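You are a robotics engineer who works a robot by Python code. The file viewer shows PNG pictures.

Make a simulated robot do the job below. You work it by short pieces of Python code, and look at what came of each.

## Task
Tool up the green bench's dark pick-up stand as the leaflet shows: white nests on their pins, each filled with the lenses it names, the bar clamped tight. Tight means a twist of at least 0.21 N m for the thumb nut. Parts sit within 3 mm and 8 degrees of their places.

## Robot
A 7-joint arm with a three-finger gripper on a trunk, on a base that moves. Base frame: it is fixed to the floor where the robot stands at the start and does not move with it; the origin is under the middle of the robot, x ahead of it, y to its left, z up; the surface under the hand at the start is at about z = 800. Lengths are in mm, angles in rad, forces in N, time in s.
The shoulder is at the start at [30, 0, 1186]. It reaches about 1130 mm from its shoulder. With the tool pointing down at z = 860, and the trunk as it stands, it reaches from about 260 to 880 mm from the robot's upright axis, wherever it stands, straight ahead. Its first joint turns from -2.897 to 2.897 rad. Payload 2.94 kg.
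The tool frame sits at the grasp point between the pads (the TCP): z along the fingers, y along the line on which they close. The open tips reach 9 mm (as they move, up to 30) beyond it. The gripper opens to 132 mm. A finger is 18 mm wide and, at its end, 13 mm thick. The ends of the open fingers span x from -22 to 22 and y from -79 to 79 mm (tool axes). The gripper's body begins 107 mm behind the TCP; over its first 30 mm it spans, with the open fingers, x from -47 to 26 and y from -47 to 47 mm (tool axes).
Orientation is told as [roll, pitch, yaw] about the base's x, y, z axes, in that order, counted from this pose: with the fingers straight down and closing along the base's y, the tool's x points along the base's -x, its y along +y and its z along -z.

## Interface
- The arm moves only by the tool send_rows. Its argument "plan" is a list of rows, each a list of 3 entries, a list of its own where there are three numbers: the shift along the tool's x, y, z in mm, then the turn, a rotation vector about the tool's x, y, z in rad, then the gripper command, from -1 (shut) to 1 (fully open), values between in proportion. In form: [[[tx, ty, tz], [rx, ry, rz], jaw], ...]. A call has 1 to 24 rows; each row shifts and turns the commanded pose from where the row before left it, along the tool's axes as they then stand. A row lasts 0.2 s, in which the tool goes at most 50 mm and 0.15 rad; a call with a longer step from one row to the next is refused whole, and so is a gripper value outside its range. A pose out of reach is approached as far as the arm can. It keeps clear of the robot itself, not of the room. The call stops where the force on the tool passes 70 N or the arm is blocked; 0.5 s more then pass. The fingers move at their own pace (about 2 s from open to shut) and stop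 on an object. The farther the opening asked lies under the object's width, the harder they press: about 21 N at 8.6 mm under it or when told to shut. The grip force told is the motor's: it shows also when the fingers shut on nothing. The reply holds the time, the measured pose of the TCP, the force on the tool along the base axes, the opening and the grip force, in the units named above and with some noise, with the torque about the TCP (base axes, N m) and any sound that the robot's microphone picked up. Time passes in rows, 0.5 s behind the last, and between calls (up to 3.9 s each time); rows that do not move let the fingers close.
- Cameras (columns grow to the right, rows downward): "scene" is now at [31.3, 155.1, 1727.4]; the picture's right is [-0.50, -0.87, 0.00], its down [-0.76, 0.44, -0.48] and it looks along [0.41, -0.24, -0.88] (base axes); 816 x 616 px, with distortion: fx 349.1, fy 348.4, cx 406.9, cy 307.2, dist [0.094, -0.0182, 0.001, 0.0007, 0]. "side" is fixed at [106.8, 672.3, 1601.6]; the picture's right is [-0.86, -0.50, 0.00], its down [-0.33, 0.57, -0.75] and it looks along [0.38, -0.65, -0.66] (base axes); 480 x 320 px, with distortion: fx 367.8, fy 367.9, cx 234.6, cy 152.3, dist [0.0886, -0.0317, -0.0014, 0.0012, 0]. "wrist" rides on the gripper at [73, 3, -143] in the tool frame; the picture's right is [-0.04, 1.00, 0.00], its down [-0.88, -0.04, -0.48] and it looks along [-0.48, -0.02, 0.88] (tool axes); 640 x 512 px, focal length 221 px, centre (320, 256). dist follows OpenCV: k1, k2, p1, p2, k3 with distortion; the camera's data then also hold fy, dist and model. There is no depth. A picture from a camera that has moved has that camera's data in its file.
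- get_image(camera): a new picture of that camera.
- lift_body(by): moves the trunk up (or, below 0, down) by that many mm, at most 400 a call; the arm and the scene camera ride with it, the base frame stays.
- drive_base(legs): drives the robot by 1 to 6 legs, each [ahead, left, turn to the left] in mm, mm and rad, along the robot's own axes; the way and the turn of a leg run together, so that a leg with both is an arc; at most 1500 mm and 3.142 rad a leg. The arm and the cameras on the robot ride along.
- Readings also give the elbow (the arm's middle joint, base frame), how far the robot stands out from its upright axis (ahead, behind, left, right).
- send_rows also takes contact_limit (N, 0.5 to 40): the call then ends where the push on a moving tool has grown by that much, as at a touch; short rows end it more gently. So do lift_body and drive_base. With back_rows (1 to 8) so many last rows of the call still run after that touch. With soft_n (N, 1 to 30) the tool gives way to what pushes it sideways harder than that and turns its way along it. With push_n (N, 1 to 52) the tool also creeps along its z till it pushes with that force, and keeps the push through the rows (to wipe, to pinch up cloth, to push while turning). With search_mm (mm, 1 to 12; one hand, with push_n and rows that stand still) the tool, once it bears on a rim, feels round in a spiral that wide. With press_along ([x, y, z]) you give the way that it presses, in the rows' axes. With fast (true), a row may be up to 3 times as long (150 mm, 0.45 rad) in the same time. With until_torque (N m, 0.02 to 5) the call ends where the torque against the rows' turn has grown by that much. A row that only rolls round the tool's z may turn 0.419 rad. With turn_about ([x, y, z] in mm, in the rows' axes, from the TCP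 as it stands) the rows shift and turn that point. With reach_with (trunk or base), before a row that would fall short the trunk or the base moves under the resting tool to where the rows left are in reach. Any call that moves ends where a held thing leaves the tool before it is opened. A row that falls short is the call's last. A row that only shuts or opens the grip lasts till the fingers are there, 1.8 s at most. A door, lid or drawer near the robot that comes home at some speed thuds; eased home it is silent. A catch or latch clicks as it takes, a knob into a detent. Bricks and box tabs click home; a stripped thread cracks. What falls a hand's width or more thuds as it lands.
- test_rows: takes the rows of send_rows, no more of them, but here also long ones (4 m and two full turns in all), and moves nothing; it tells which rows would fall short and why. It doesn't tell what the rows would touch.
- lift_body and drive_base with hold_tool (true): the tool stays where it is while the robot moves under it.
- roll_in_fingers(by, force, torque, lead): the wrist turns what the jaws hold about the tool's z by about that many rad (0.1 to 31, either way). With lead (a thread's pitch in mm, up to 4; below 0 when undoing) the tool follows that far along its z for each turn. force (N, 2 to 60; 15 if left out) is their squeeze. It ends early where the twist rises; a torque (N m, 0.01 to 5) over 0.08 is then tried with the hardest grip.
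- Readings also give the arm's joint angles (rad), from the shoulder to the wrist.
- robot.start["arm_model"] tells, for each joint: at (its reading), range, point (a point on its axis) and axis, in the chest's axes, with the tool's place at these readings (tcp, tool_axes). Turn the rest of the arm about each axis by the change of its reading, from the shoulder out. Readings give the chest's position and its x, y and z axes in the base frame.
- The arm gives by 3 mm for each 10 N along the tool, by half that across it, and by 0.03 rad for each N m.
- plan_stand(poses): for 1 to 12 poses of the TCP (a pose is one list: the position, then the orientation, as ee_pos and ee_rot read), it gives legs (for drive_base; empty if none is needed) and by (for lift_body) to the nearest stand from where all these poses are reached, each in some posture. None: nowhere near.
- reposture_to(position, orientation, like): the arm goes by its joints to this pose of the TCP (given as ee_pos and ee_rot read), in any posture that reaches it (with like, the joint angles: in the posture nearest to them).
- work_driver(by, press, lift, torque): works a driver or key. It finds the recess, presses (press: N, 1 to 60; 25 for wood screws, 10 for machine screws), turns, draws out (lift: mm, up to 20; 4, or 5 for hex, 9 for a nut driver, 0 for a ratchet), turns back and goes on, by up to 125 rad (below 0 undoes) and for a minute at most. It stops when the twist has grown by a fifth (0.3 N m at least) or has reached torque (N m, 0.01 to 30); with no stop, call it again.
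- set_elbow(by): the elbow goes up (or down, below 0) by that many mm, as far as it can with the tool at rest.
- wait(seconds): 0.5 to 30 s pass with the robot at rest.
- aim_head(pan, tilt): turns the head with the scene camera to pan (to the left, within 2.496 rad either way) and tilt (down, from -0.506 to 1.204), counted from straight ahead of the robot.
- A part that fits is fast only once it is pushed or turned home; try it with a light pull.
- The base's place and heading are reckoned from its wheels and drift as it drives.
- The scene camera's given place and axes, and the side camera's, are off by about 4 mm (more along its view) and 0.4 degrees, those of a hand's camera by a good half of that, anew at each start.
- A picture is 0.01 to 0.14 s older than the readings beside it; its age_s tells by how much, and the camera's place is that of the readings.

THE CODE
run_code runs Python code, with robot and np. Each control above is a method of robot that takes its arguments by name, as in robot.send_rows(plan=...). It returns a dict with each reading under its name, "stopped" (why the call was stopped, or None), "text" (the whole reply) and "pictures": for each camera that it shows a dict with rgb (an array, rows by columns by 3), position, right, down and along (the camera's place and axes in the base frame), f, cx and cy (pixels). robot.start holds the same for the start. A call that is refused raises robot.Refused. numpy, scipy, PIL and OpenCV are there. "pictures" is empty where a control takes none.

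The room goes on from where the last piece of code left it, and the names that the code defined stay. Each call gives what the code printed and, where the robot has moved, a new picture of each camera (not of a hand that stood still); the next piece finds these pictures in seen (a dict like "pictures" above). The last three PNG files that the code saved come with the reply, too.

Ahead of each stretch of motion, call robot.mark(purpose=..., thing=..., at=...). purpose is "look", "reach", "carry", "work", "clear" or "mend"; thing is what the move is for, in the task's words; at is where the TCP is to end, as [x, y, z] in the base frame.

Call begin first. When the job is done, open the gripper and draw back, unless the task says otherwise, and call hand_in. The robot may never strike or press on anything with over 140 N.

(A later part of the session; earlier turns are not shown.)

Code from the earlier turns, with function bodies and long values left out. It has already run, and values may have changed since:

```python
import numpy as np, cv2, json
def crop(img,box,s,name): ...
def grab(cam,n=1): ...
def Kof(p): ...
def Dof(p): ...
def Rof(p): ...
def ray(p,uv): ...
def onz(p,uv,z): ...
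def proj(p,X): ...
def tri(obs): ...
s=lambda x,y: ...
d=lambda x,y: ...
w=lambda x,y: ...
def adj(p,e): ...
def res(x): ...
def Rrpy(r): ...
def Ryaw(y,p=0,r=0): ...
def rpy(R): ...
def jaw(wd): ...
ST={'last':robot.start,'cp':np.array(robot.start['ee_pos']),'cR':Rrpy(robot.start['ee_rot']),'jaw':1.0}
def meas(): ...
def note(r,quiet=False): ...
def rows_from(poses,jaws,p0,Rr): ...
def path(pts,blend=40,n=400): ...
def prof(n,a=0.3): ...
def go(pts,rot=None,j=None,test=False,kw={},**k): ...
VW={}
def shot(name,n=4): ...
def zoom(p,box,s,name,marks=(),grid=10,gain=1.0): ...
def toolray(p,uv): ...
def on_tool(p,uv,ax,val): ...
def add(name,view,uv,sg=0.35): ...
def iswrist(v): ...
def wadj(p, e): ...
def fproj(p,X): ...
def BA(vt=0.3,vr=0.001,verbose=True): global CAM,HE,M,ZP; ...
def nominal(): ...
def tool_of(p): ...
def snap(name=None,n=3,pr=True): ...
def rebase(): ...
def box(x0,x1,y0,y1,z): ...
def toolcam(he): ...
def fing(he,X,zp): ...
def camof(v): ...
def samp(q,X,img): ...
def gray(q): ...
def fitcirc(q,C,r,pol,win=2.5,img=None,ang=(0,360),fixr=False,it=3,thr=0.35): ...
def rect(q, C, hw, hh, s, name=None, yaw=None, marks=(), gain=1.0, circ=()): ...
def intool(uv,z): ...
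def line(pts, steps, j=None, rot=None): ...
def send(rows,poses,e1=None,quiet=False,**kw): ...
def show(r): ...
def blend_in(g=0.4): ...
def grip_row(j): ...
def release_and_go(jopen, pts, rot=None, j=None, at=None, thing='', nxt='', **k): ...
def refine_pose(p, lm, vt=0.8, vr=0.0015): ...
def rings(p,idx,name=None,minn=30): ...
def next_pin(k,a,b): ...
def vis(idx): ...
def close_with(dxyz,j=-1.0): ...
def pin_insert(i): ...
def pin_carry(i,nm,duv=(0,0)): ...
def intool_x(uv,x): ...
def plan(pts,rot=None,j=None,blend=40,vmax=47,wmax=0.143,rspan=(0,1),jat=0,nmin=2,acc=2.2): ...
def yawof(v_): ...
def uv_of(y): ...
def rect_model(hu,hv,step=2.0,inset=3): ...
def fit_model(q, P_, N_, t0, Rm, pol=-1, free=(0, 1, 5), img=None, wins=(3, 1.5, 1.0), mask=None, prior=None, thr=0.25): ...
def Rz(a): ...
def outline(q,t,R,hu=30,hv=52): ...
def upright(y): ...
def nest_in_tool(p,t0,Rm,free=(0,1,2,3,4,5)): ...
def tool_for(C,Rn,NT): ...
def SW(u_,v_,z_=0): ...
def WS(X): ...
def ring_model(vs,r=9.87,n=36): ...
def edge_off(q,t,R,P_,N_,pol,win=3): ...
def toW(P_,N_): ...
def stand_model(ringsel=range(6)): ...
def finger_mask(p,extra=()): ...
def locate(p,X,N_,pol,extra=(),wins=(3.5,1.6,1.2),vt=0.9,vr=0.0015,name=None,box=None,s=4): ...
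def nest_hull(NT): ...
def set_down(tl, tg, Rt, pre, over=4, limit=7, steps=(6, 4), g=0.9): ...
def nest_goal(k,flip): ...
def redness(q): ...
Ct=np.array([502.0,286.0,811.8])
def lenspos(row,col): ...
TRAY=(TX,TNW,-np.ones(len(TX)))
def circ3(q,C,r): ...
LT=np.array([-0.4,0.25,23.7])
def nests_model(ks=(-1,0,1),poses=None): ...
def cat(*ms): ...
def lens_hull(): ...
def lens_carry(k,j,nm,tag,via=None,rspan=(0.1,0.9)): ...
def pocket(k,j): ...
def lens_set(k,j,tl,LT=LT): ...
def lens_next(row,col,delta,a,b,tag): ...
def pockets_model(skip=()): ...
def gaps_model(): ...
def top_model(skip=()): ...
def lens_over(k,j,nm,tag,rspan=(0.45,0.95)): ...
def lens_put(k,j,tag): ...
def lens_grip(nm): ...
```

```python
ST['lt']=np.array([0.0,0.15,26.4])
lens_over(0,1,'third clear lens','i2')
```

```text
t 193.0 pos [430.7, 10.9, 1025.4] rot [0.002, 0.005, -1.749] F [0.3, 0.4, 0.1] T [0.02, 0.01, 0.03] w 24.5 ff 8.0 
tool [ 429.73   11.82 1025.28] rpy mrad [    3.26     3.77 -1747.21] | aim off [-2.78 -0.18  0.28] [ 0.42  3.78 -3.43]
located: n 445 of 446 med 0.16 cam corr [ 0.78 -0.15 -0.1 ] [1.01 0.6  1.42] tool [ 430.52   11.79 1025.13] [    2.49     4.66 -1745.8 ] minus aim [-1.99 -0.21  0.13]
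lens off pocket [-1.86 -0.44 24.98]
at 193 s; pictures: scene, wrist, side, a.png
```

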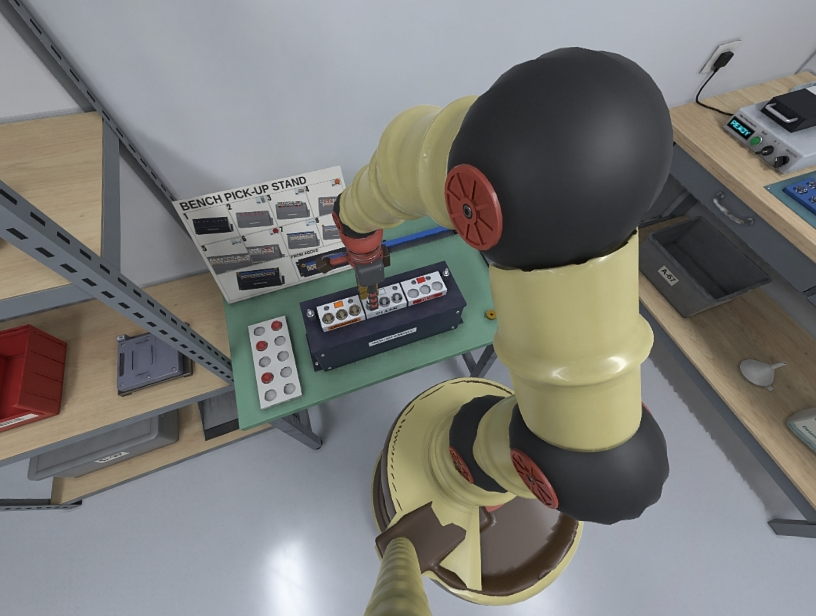

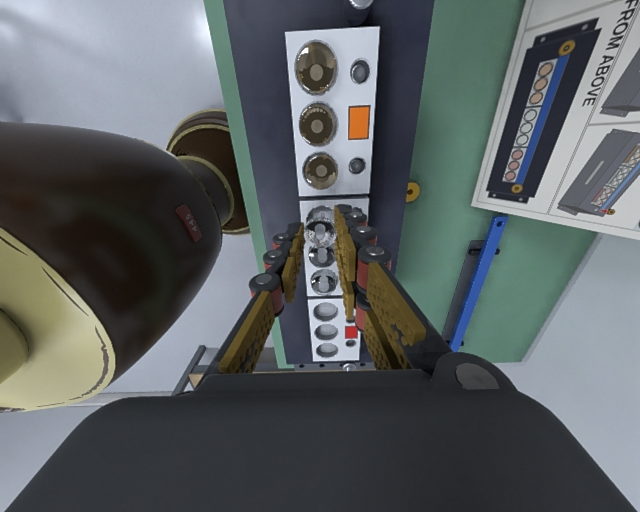

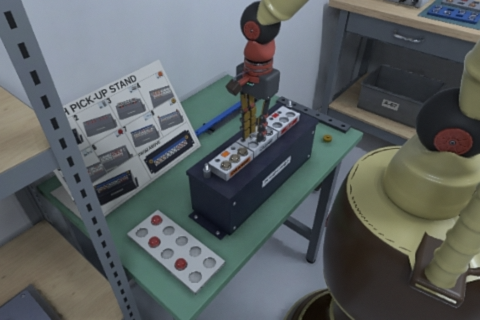

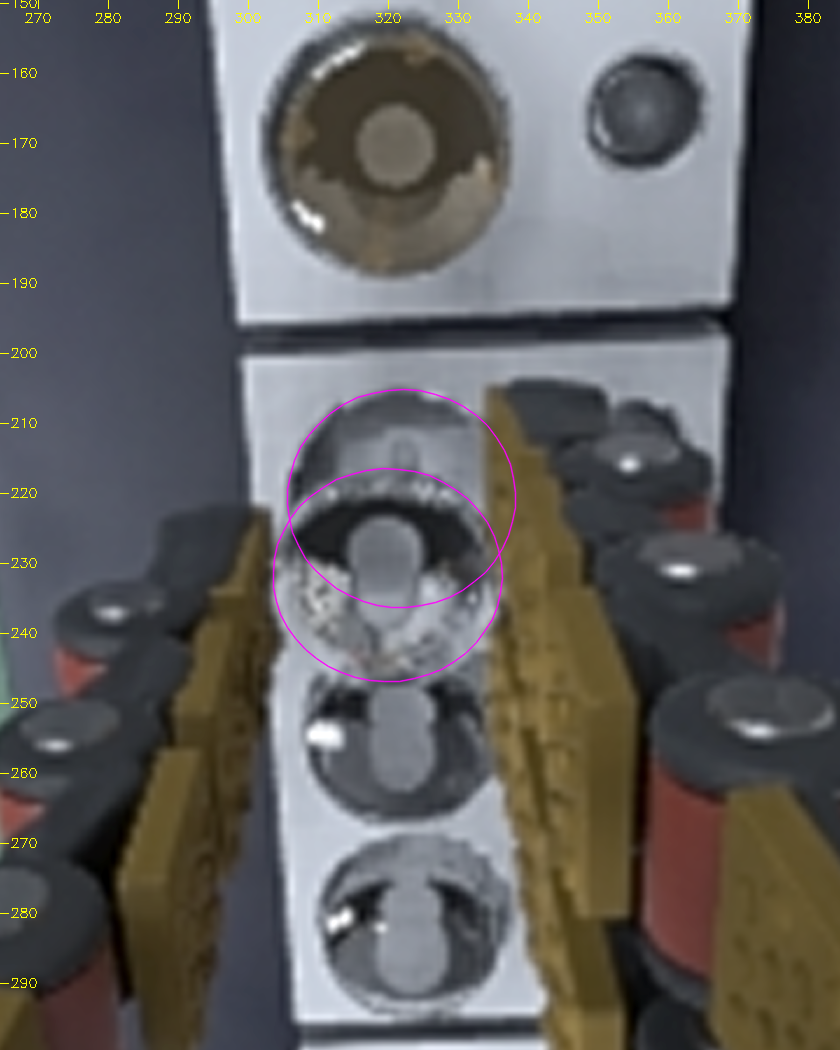

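```python
ST['lt'][0]=-0.3
if lens_put(0,1,'i3'): lens_next(1,1,0,'third clear lens','first red lens','j1')
```

```text
t 195.1 pos [431.6, 12.5, 1005.1] rot [0.004, 0.005, -1.749] F [0.1, 0.0, 2.4] T [0.03, 0.01, 0.0] w 24.5 ff 8.7 STOP
   > stopped in row 7: the force on the tool changed by as much as was asked; the commanded pose now lies on the row's line, as far along as the tool got
tool [ 432.74   14.39 1004.65] rpy mrad [    5.27     4.28 -1746.71] | aim off [ 0.29  2.23 -0.45] [ 2.43  4.29 -2.93]
located: n 336 of 350 med 0.16 cam corr [ 0.4  -1.56 -0.84] [0.4  0.46 0.8 ] tool [ 433.13   12.88 1003.79] [    4.75     4.59 -1745.92] minus aim [ 0.67  0.72 -1.31]
rim off pocket [0.58 0.8  3.64]
t 196.0 pos [432.5, 12.9, 1006.4] rot [0.004, 0.005, -1.749] F [-0.6, -1.5, -0.4] T [0.0, 0.0, 0.02] w 35.0 ff 0.1 
t 199.6 pos [460.1, 318.3, 851.4] rot [0.004, 0.005, -1.749] F [-0.4, -0.3, 0.1] T [0.0, 0.0, -0.02] w 35.0 ff 0.1 
tool [459.86 319.59 851.53] rpy mrad [    3.19     4.6  -1748.23] | aim off [0.98 1.46 1.53] [ 0.34  4.6  -1.45]
located: n 147 of 147 med 0.12 cam corr [ 0.47 -1.97 -0.85] [ 0.37 -0.53  2.15] tool [460.54 317.64 850.64] [    3.64     5.05 -1746.07] minus aim [ 1.67 -0.49  0.64]
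lens in tool [ 0.02 -1.84 32.64]
at 200 s; pictures: scene, wrist, side, b.png, a.png
```

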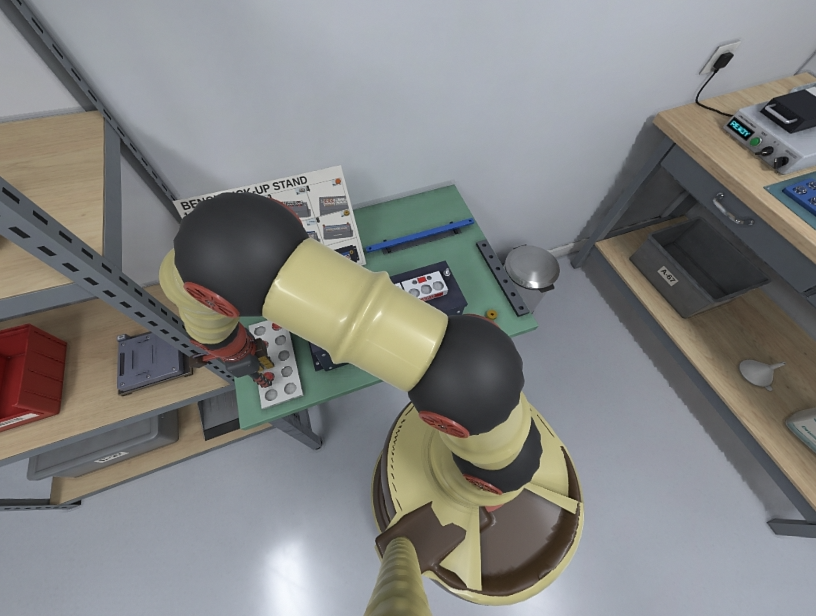

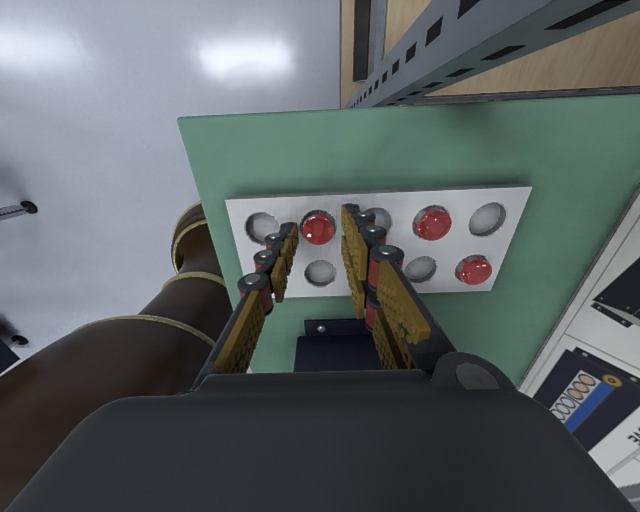

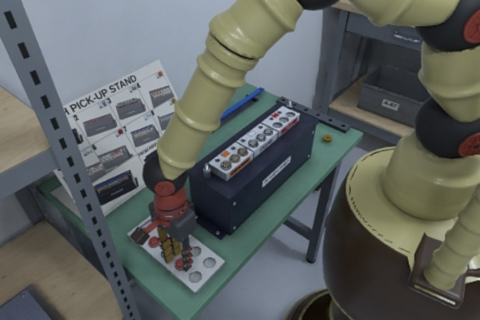

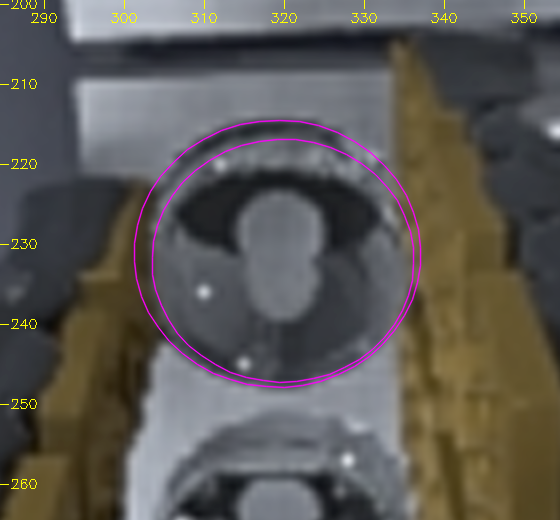

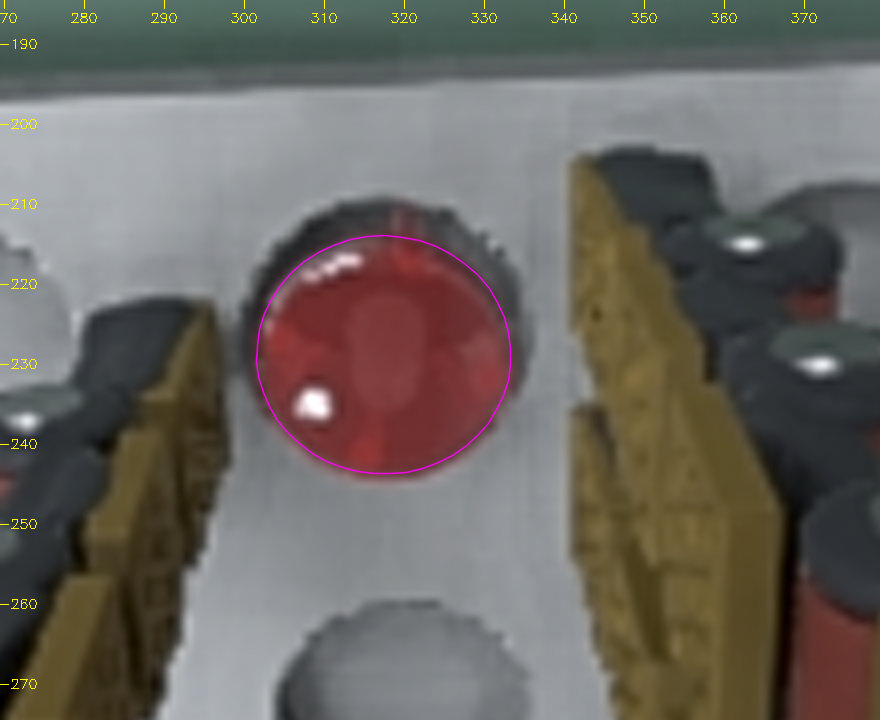

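```python
def lens_grip(nm):
    tl=ST['vis']; L=ST['L']; ST['cp']=0.75*tl[0]+0.25*ST['cp']
    tg=np.r_[L[:2],0]-tl[1]@np.array([-0.2,LT[1],23.7]); tg[2]=Ct[2]+29.7
    robot.mark(purpose='reach',thing=nm,at=tg.tolist())
    rows,poses=line([tg],[4.9]); rows.append(grip_row(jaw(20))); poses.append(poses[-1])
    r=send(rows,poses)
    p=snap(); q2,tl=locate(p,*TRAY); ST['vis']=tl; lt=tl[1].T@(L+[0,0,6.2]-tl[0])
    tc=dict(toolcam(HE)); tc['flt']=p['flt']
    C,r_,n=fitcirc(tc,[lt[0],0.15,lt[2]],13.3,-1,win=3,img=redness(tc),fixr=True)
    print('lens in tool by tray',lt,'by its rim',C,n)
    if n>30 and abs(C[0]-lt[0])<2.5: lt[0]=C[0]+0.1
    ST['lt']=lt
    zoom(p,(285,200,355,265),8,'b.png',marks=[circ3(tc,[lt[0]-0.1,0.15,lt[2]],13.25)],gain=1.1)
    ST['cp']=0.5*(ST['cp']+tl[0])
    return 23.5<r['width']<27 and lt[2]<26.6
if lens_grip('first red lens'): lens_over(-1,1,'first red lens','j2')
```

```text
t 201.6 pos [459.9, 319.9, 841.0] rot [0.0, 0.003, -1.749] F [-0.2, -0.3, 1.9] T [-0.01, 0.01, 0.04] w 24.7 ff 10.3 
tool [458.73 319.61 841.12] rpy mrad [    3.03     0.6  -1747.34] | aim off [ 0.17  1.35 -0.38] [ 0.18  0.6  -0.55]
located: n 138 of 138 med 0.13 cam corr [ 0.37 -1.22  0.08] [ 1.36 -0.    2.76] tool [459.28 318.54 841.11] [    2.79     1.94 -1744.58] minus aim [ 0.73  0.28 -0.39]
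lens in tool by tray [-0.53 -0.4  23.11] by its rim [-0.75 -0.33 23.11] 40
t 205.3 pos [409.6, -93.2, 1023.7] rot [0.003, 0.0, -1.749] F [-0.5, 0.1, 0.0] T [-0.02, 0.0, -0.01] w 24.7 ff 9.7 
tool [ 411.25  -94.08 1024.13] rpy mrad [    1.89     0.47 -1745.68] | aim off [-2.36 -0.41 -0.87] [-0.96  0.48 -1.89]
located: n 285 of 311 med 0.21 cam corr [ 0.28  0.47 -0.25] [1.01 1.96 0.65] tool [ 411.3   -93.48 1023.84] [   -0.22     1.13 -1745.03] minus aim [-2.31  0.19 -1.16]
lens off pocket [-2.31 -0.2  26.98]
at 205 s; pictures: scene, wrist, side, b.png, a.png
```

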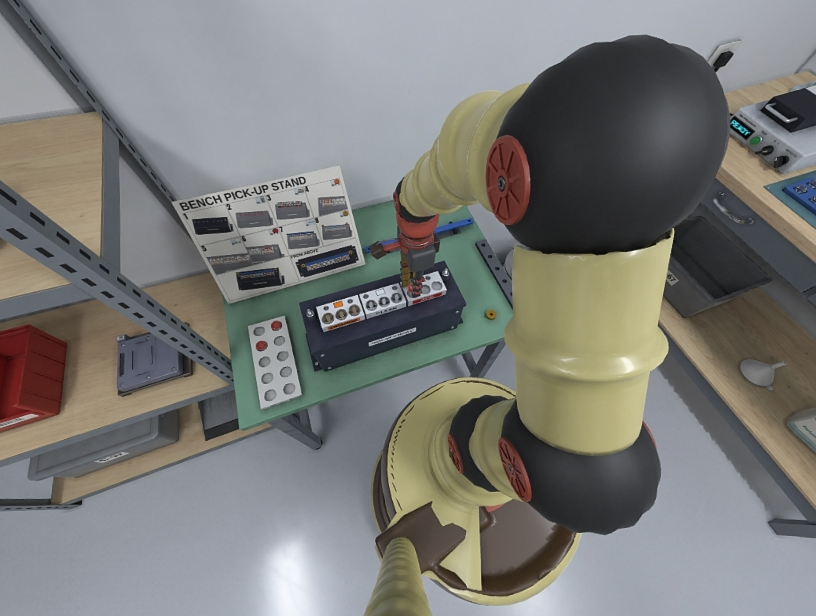

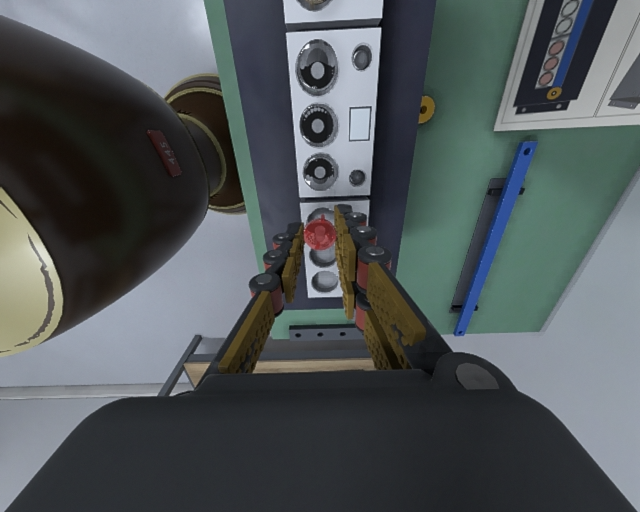

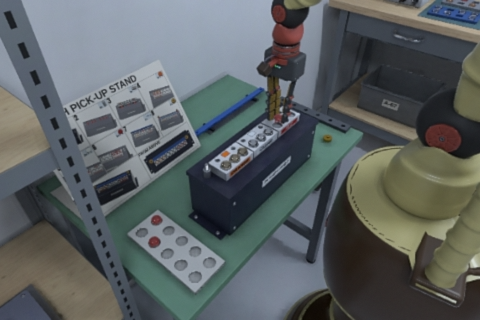

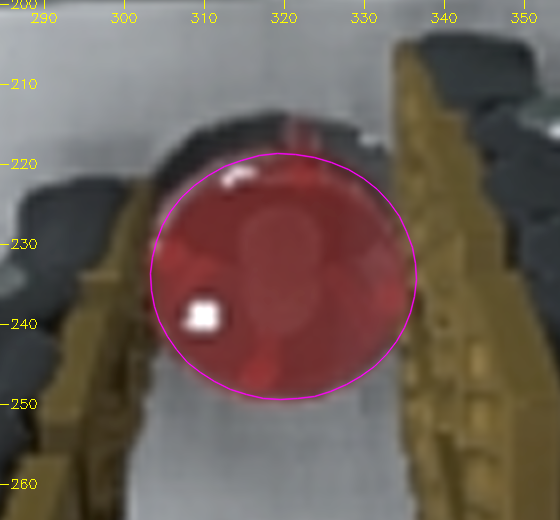

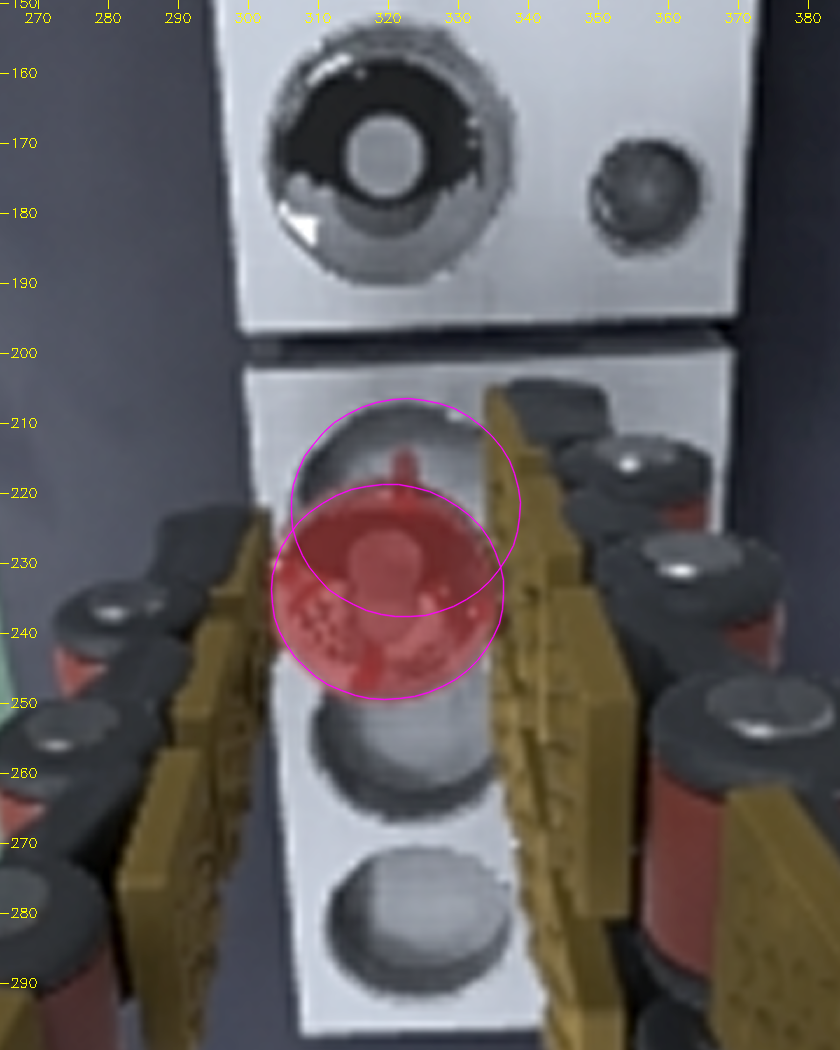

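```python
if lens_put(-1,1,'j3'): lens_next(3,1,np.pi/2,'first red lens','second red lens','k1')
```

```text
t 207.3 pos [413.9, -94.8, 1003.1] rot [0.001, 0.002, -1.749] F [1.3, 1.2, 1.7] T [0.0, 0.01, 0.0] w 24.7 ff 9.6 STOP
   > stopped in row 7: the force on the tool changed by as much as was asked; the commanded pose now lies on the row's line, as far along as the tool got
tool [ 413.68  -94.28 1003.99] rpy mrad [   -0.14     0.94 -1745.81] | aim off [ 0.07 -0.57  0.89] [-2.99  0.95 -2.03]
located: n 229 of 257 med 0.16 cam corr [ 0.92  0.12 -0.72] [ 1.2  -0.    0.68] tool [ 414.64  -94.   1003.18] [   -0.35     2.12 -1745.13] minus aim [ 1.03 -0.3   0.08]
rim off pocket [ 1.06 -0.1   6.32]
t 208.2 pos [414.2, -95.2, 1003.5] rot [0.001, 0.0, -1.749] F [-1.0, 0.5, 1.9] T [-0.01, -0.01, 0.0] w 34.6 ff 0.1 
t 212.8 pos [553.6, 301.0, 850.6] rot [0.001, -0.006, -0.176] F [-0.5, -0.4, -0.1] T [0.0, 0.01, 0.0] w 34.6 ff 0.0 
tool [553.59 300.71 849.61] rpy mrad [   1.94   -4.68 -176.69] | aim off [ 0.01 -0.51 -0.39] [ 1.94 -1.83 -0.7 ]
located: n 104 of 104 med 0.13 cam corr [ 0.3  -0.48  0.39] [-0.19  0.04  1.36] tool [553.9  300.31 850.  ] [   1.75   -4.67 -175.32] minus aim [ 0.33 -0.92 -0.  ]
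lens in tool [ 0.63  0.79 32.  ]
at 213 s; pictures: scene, wrist, side, b.png, a.png
```

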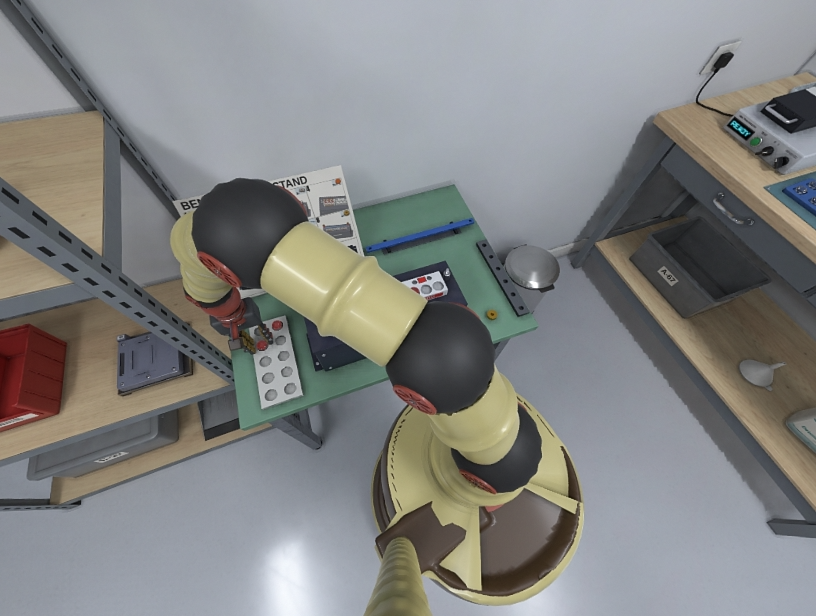

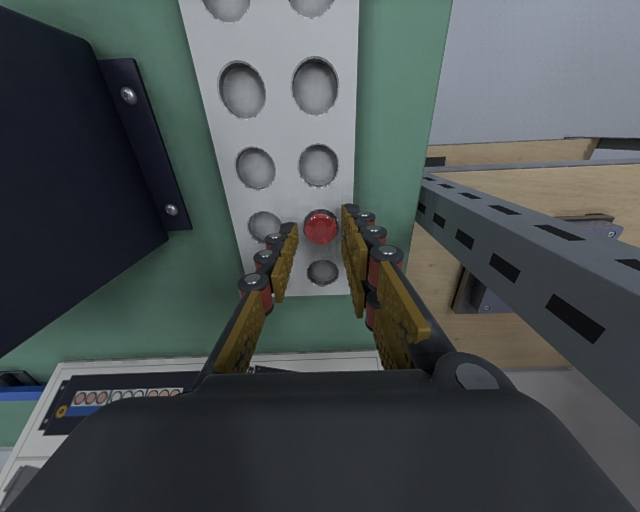

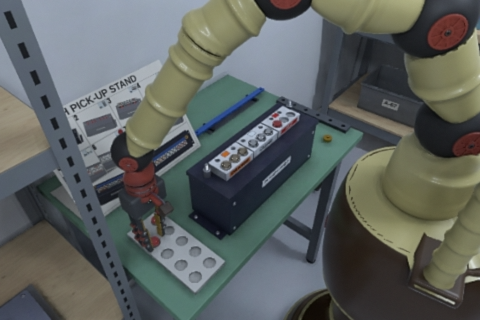

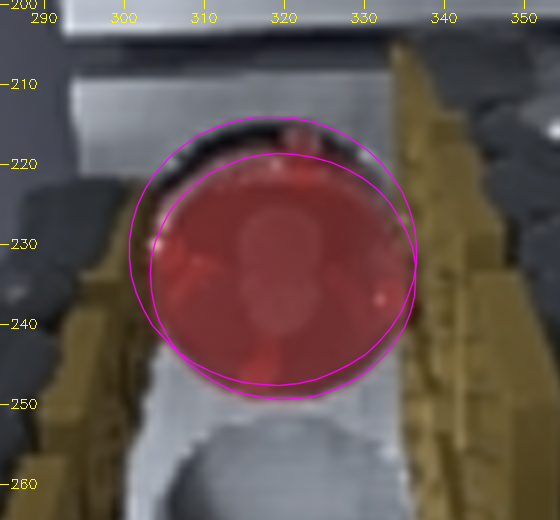

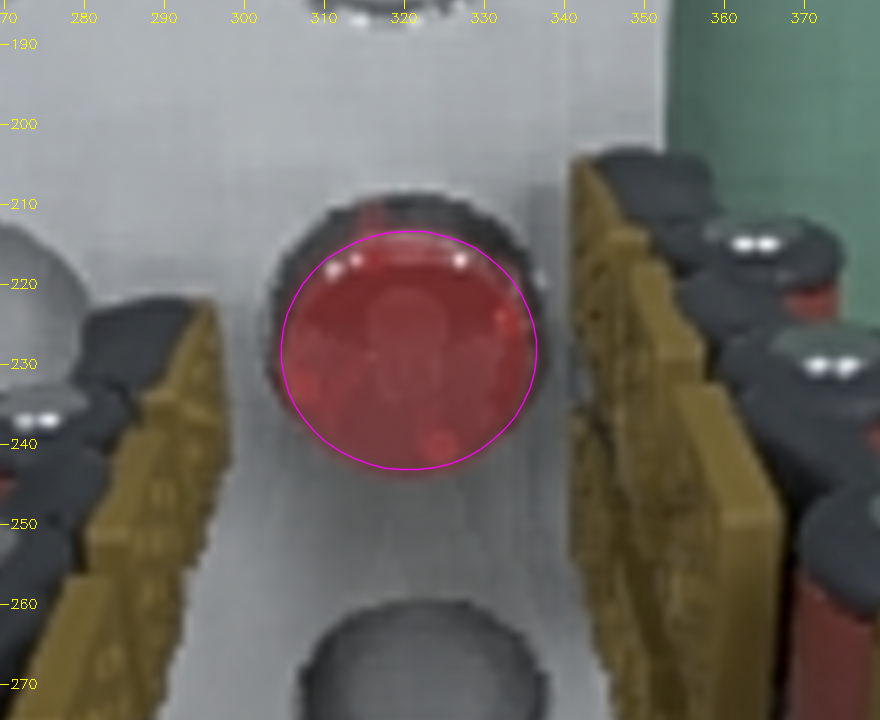

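```python
if lens_grip('second red lens'): lens_over(-1,0,'second red lens','k2',rspan=(0.25,0.96))
```

```text
t 215.6 pos [554.4, 300.5, 844.2] rot [0.0, -0.002, -0.177] F [0.4, 0.7, -0.3] T [0.02, 0.01, -0.02] w 25.1 ff 10.0 
tool [554.55 301.44 844.5 ] rpy mrad [  -2.14   -4.38 -176.59] | aim off [1.33 0.44 3.  ] [-2.14 -1.53 -0.6 ]
located: n 99 of 99 med 0.13 cam corr [-0.33 -0.71 -1.33] [-0.1   0.74  1.72] tool [554.14 300.83 843.12] [  -2.37   -3.66 -174.86] minus aim [ 0.92 -0.16  1.62]
lens in tool by tray [ 0.72  0.35 25.12] by its rim [-0.29 -0.29 25.12] 55
t 220.4 pos [406.3, -123.8, 1023.9] rot [0.001, 0.005, -1.747] F [-0.3, 0.0, -0.2] T [0.01, -0.01, 0.0] w 25.1 ff 10.5 
tool [ 406.97 -123.89 1025.06] rpy mrad [    0.18     5.26 -1744.81] | aim off [-0.85  2.13  0.06] [-2.66  5.27 -1.03]
located: n 216 of 241 med 0.16 cam corr [ 1.4  -0.1  -1.52] [0.29 0.71 0.69] tool [ 408.32 -123.96 1023.53] [   -0.57     5.43 -1744.13] minus aim [ 0.49  2.06 -1.47]
lens off pocket [ 0.11  2.25 24.66]
at 220 s; pictures: scene, wrist, side, b.png, a.png
```

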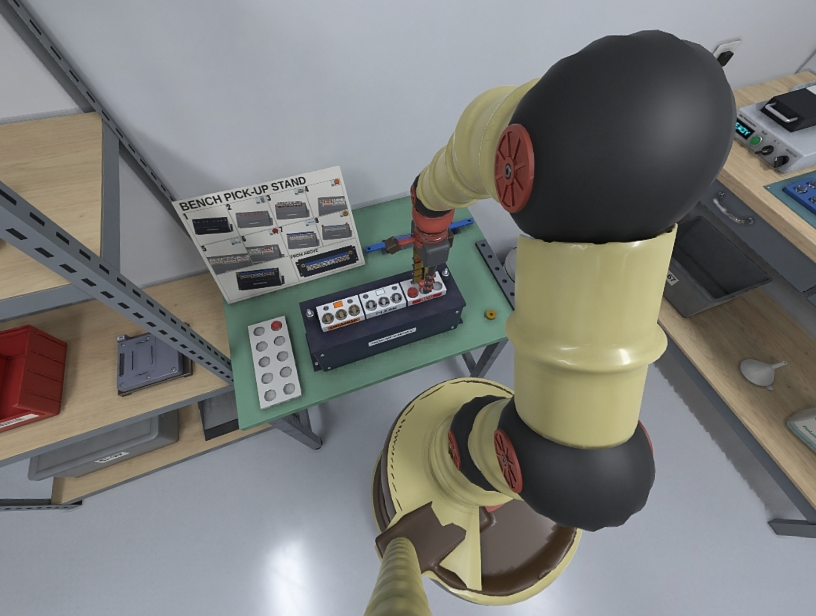

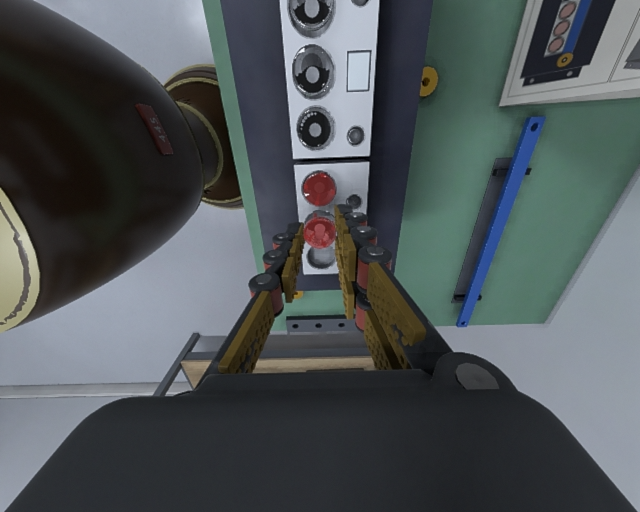

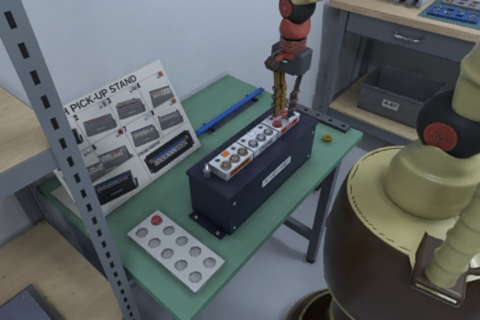

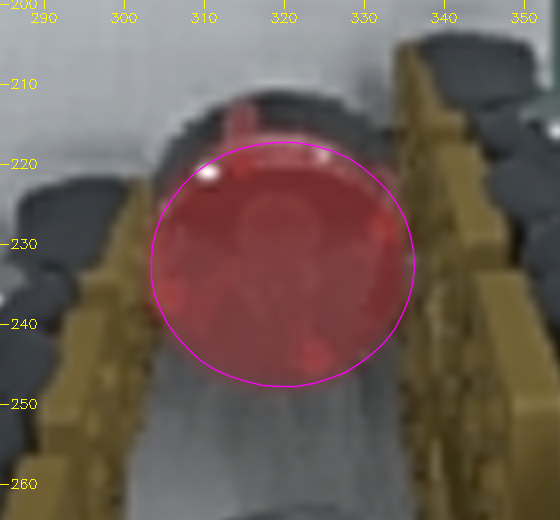

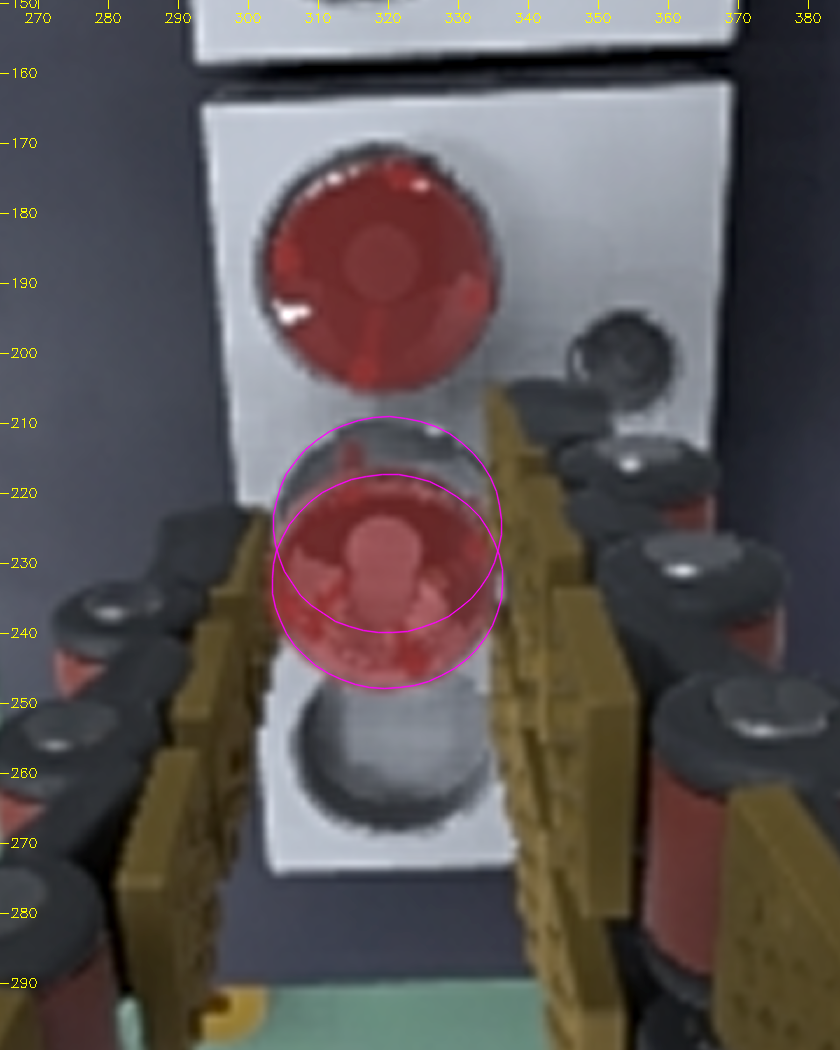

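```python
ST['lt'][0]=0.15
if lens_put(-1,0,'k3'): lens_next(4,0,0,'second red lens','third red lens','l1')
```

```text
t 222.5 pos [406.8, -127.1, 1004.5] rot [0.001, 0.005, -1.745] F [0.3, 0.5, 1.6] T [0.0, 0.02, 0.0] w 25.1 ff 9.6 STOP
   > stopped in row 7: the force on the tool changed by as much as was asked; the commanded pose now lies on the row's line, as far along as the tool got
tool [ 407.2  -126.63 1003.19] rpy mrad [    2.95     5.02 -1742.84] | aim off [-0.56 -0.11 -1.31] [0.1  5.02 0.94]
located: n 203 of 229 med 0.17 cam corr [ 0.67 -0.65  0.18] [-0.05  1.98 -0.22] tool [ 407.58 -127.29 1003.4 ] [    1.01     4.63 -1743.08] minus aim [-0.18 -0.77 -1.1 ]
rim off pocket [ 0.01 -0.84  4.54]
t 223.7 pos [406.9, -127.3, 1004.6] rot [0.001, 0.005, -1.745] F [0.2, 0.5, 0.7] T [0.02, 0.03, 0.02] w 35.1 ff 0.0 
t 227.9 pos [591.8, 245.4, 851.0] rot [0.001, 0.003, -1.745] F [0.3, 0.1, 0.4] T [-0.01, -0.04, -0.02] w 35.1 ff 0.0 
tool [592.65 244.72 851.14] rpy mrad [    1.85     4.32 -1743.76] | aim off [ 0.17 -0.7   1.14] [-0.99  4.32  3.03]
located: n 184 of 184 med 0.12 cam corr [ 0.   -0.38 -0.55] [0.9  1.77 0.73] tool [592.46 244.45 850.56] [   -0.04     4.9  -1743.03] minus aim [-0.02 -0.97  0.56]
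lens in tool [ 0.8  -0.14 32.56]
at 228 s; pictures: scene, wrist, side, b.png, a.png
```

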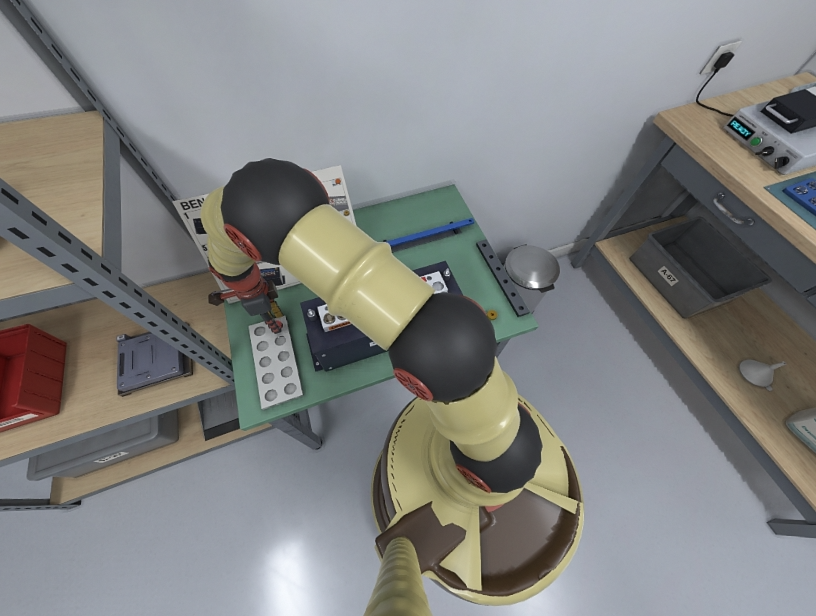

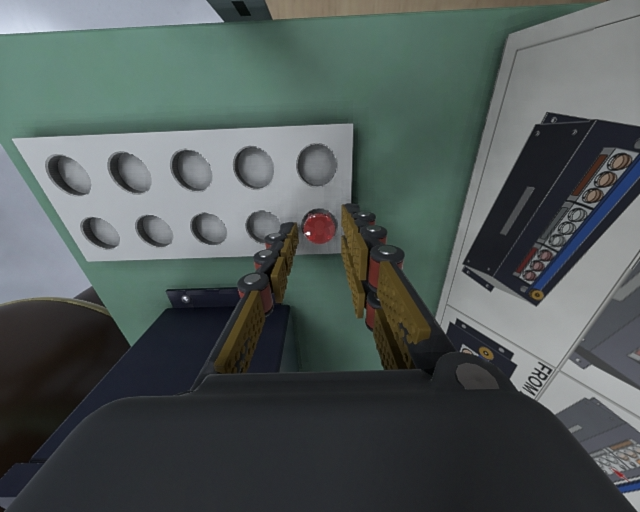

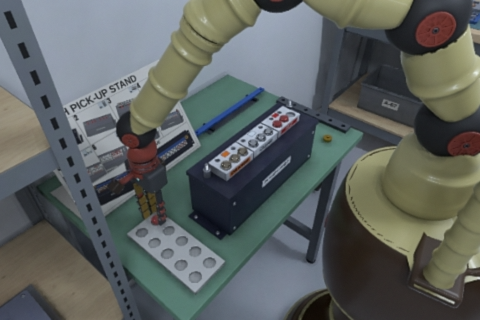

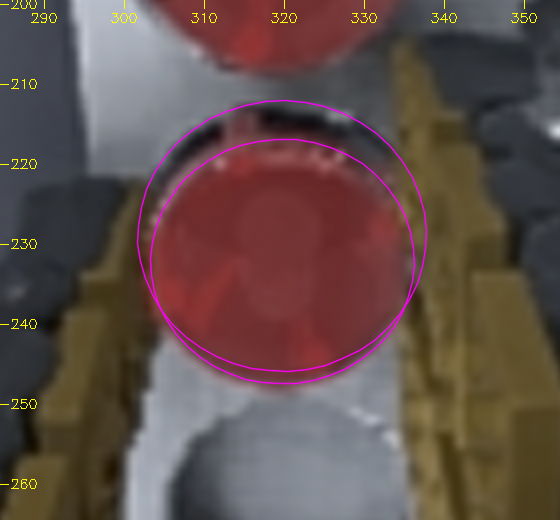

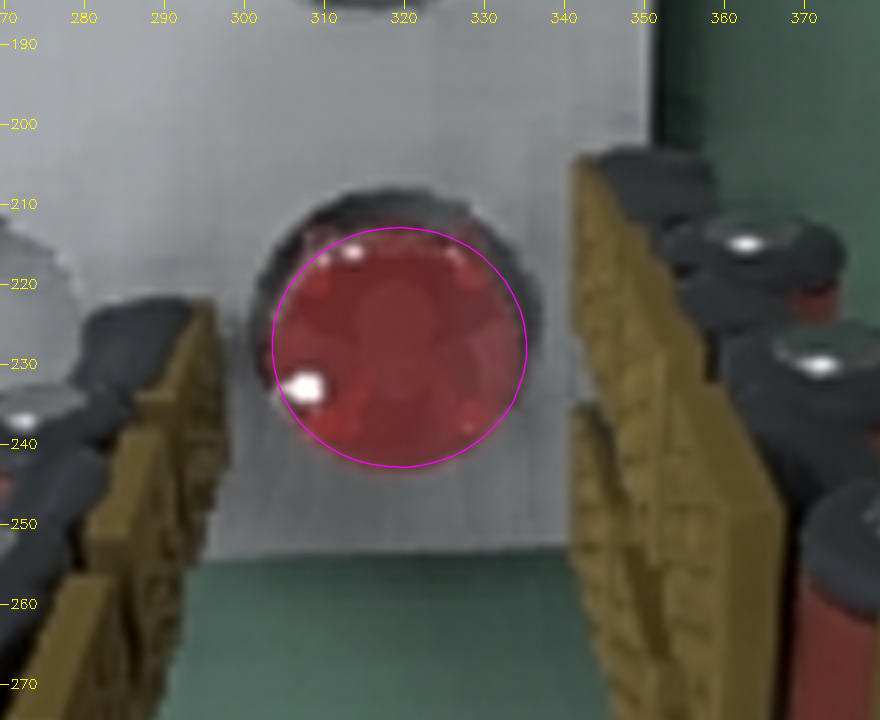

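```python
if lens_grip('third red lens'): lens_over(-1,-1,'third red lens','l2')
```

```text
t 230.0 pos [592.8, 246.1, 842.6] rot [0.0, 0.0, -1.753] F [0.2, 0.1, -0.6] T [0.01, 0.02, 0.02] w 24.9 ff 10.1 
tool [592.54 245.48 841.97] rpy mrad [    0.82     1.39 -1752.17] | aim off [ 0.29 -0.07  0.47] [-2.02  1.39 -5.38]
located: n 176 of 176 med 0.10 cam corr [ 0.21 -0.35  0.02] [0.95 2.54 0.8 ] tool [592.45 245.25 841.96] [   -1.85     1.86 -1751.37] minus aim [ 0.2  -0.3   0.46]
lens in tool by tray [ 0.13  0.04 23.96] by its rim [-0.3   0.   23.96] 39
t 234.4 pos [401.0, -157.1, 1023.5] rot [0.005, 0.001, -1.744] F [-0.4, -0.2, -0.3] T [-0.02, -0.01, -0.02] w 24.9 ff 10.0 
tool [ 401.32 -157.64 1023.17] rpy mrad [    4.17    -0.07 -1743.05] | aim off [-0.8   0.26 -1.83] [ 1.32 -0.06  0.74]
located: n 188 of 216 med 0.16 cam corr [ 0.98  0.16 -0.29] [ 0.21  0.44 -0.54] tool [ 402.2  -157.44 1022.88] [    3.7      0.07 -1743.58] minus aim [ 0.08  0.46 -2.12]
lens off pocket [ 0.09  0.47 25.17]
at 234 s; pictures: scene, wrist, side, b.png, a.png
```

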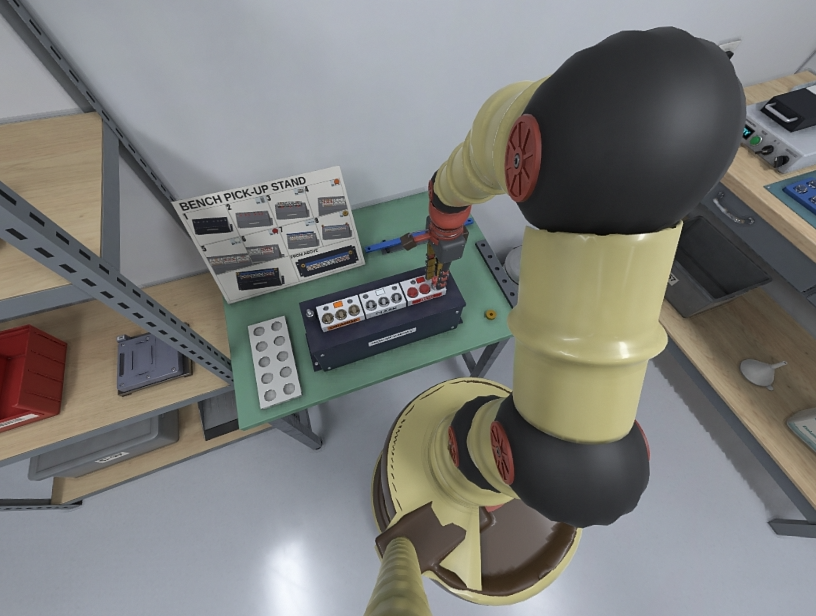

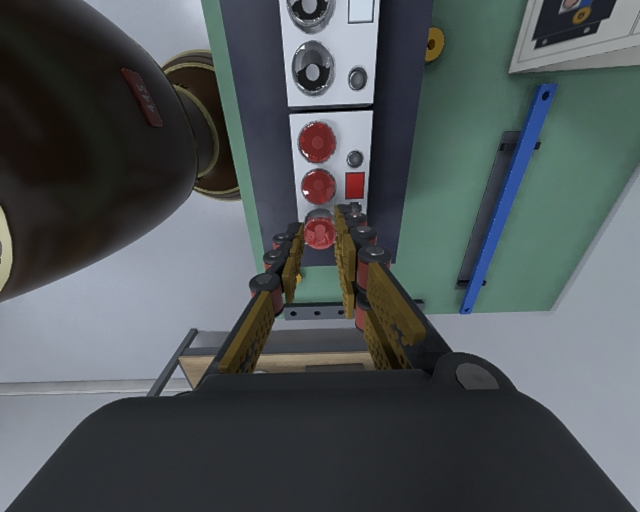

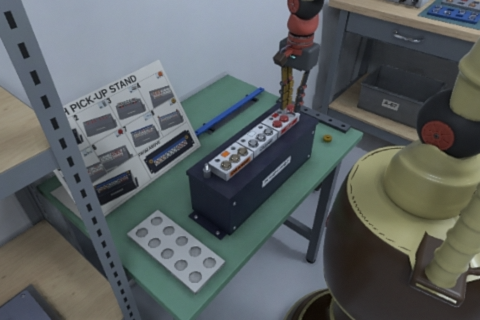

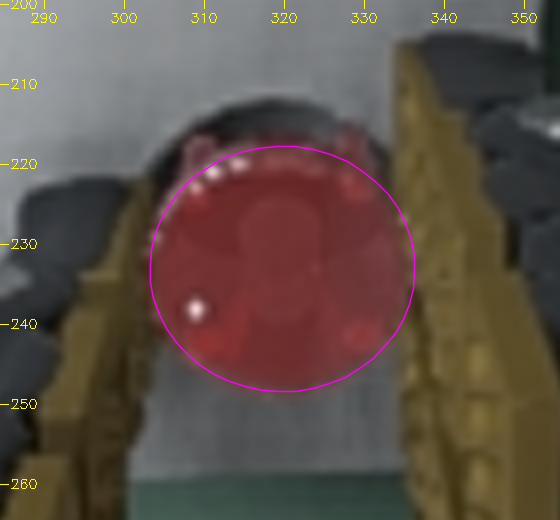

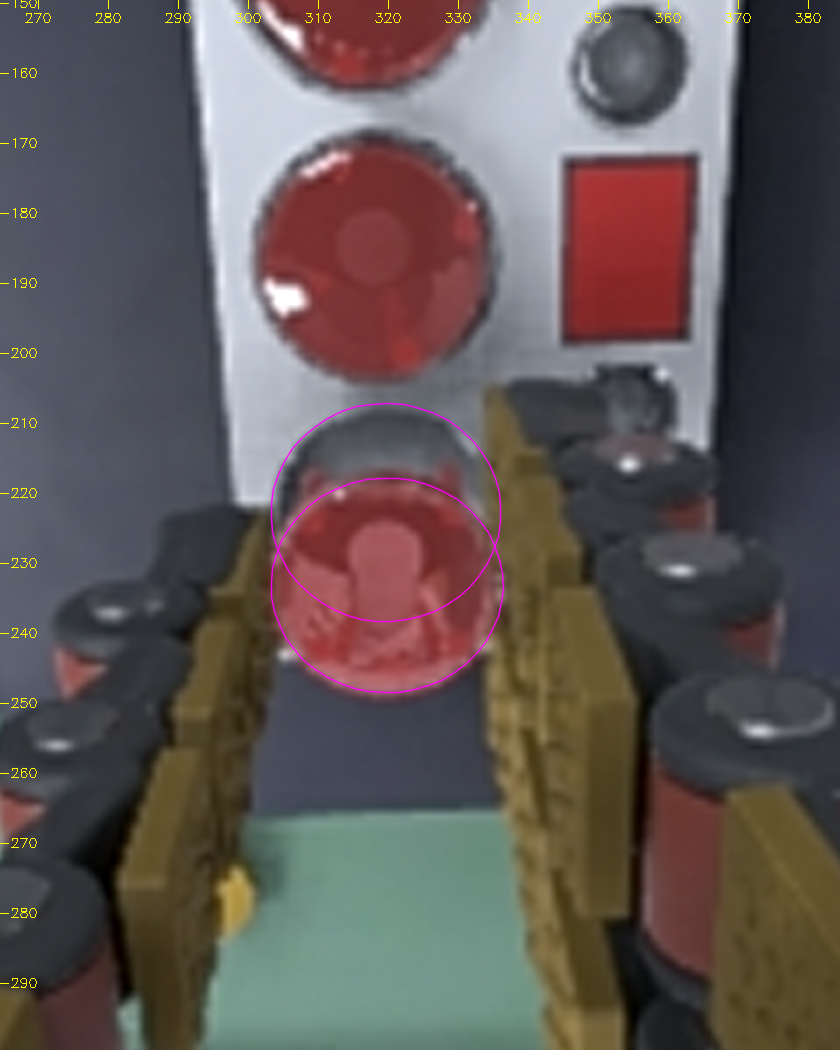

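```python
print(lens_put(-1,-1,'l3'))
CAM['o1']=wadj(VW['o1'],HE); CAM['c1']=wadj(VW['c1'],HE)
zoom(VW['o1'],(30,15,230,215),6.5,'a.png',gain=1.3)
zoom(VW['l2'],(440,70,570,325),5,'b.png',gain=1.2)
zoom(VW['c1'],(130,200,250,330),8,'c.png',gain=1.5)
for zz in (1,3,5,7):
    out=[]
    for v in ('k2','k3','l2','l3'):
        q=CAM[v]; C,r_,n=fitcirc(q,pocket(-1,1)+[0,0,zz],13.2,-1,img=redness(q)); out.append('%s %s r%.2f n%d'%(v,WS(C)[:2].round(1),r_,n))
    print(zz,out)
```

```text
t 236.6 pos [401.4, -158.3, 1002.9] rot [0.005, 0.001, -1.744] F [-0.1, -0.7, 0.7] T [-0.01, 0.01, 0.04] w 24.9 ff 9.6 STOP
   > stopped in row 7: the force on the tool changed by as much as was asked; the commanded pose now lies on the row's line, as far along as the tool got
tool [ 399.73 -158.21 1004.33] rpy mrad [    4.53    -1.16 -1743.57] | aim off [-2.28 -0.32  1.43] [ 1.69 -1.15  0.21]
located: n 155 of 199 med 0.17 cam corr [ 1.8   0.47 -0.84] [ 0.73  0.76 -0.76] tool [ 401.37 -157.62 1003.46] [    3.66    -0.57 -1744.34] minus aim [-0.64  0.27  0.56]
rim off pocket [-0.7   0.14  5.75]
True
1 ['k2 [-28.6 -76.4] r13.35 n66', 'k3 [-28.6 -76.5] r13.43 n67', 'l2 [-28.7 -75.7] r13.31 n65', 'l3 [-28.7 -75.7] r13.37 n64']
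3 ['k2 [-28.6 -76. ] r13.21 n66', 'k3 [-28.6 -76. ] r13.28 n66', 'l2 [-28.7 -75.6] r13.16 n65', 'l3 [-28.7 -75.6] r13.21 n65']
5 ['k2 [-28.6 -75.6] r13.06 n66', 'k3 [-28.6 -75.6] r13.11 n67', 'l2 [-28.7 -75.6] r13.03 n66', 'l3 [-28.7 -75.6] r13.05 n65']
7 ['k2 [-28.6 -75.2] r12.93 n66', 'k3 [-28.5 -75.2] r12.95 n66', 'l2 [-28.7 -75.5] r12.88 n66', 'l3 [-28.7 -75.5] r12.89 n65']
at 237 s; pictures: scene, wrist, side, a.png, b.png, c.png
```

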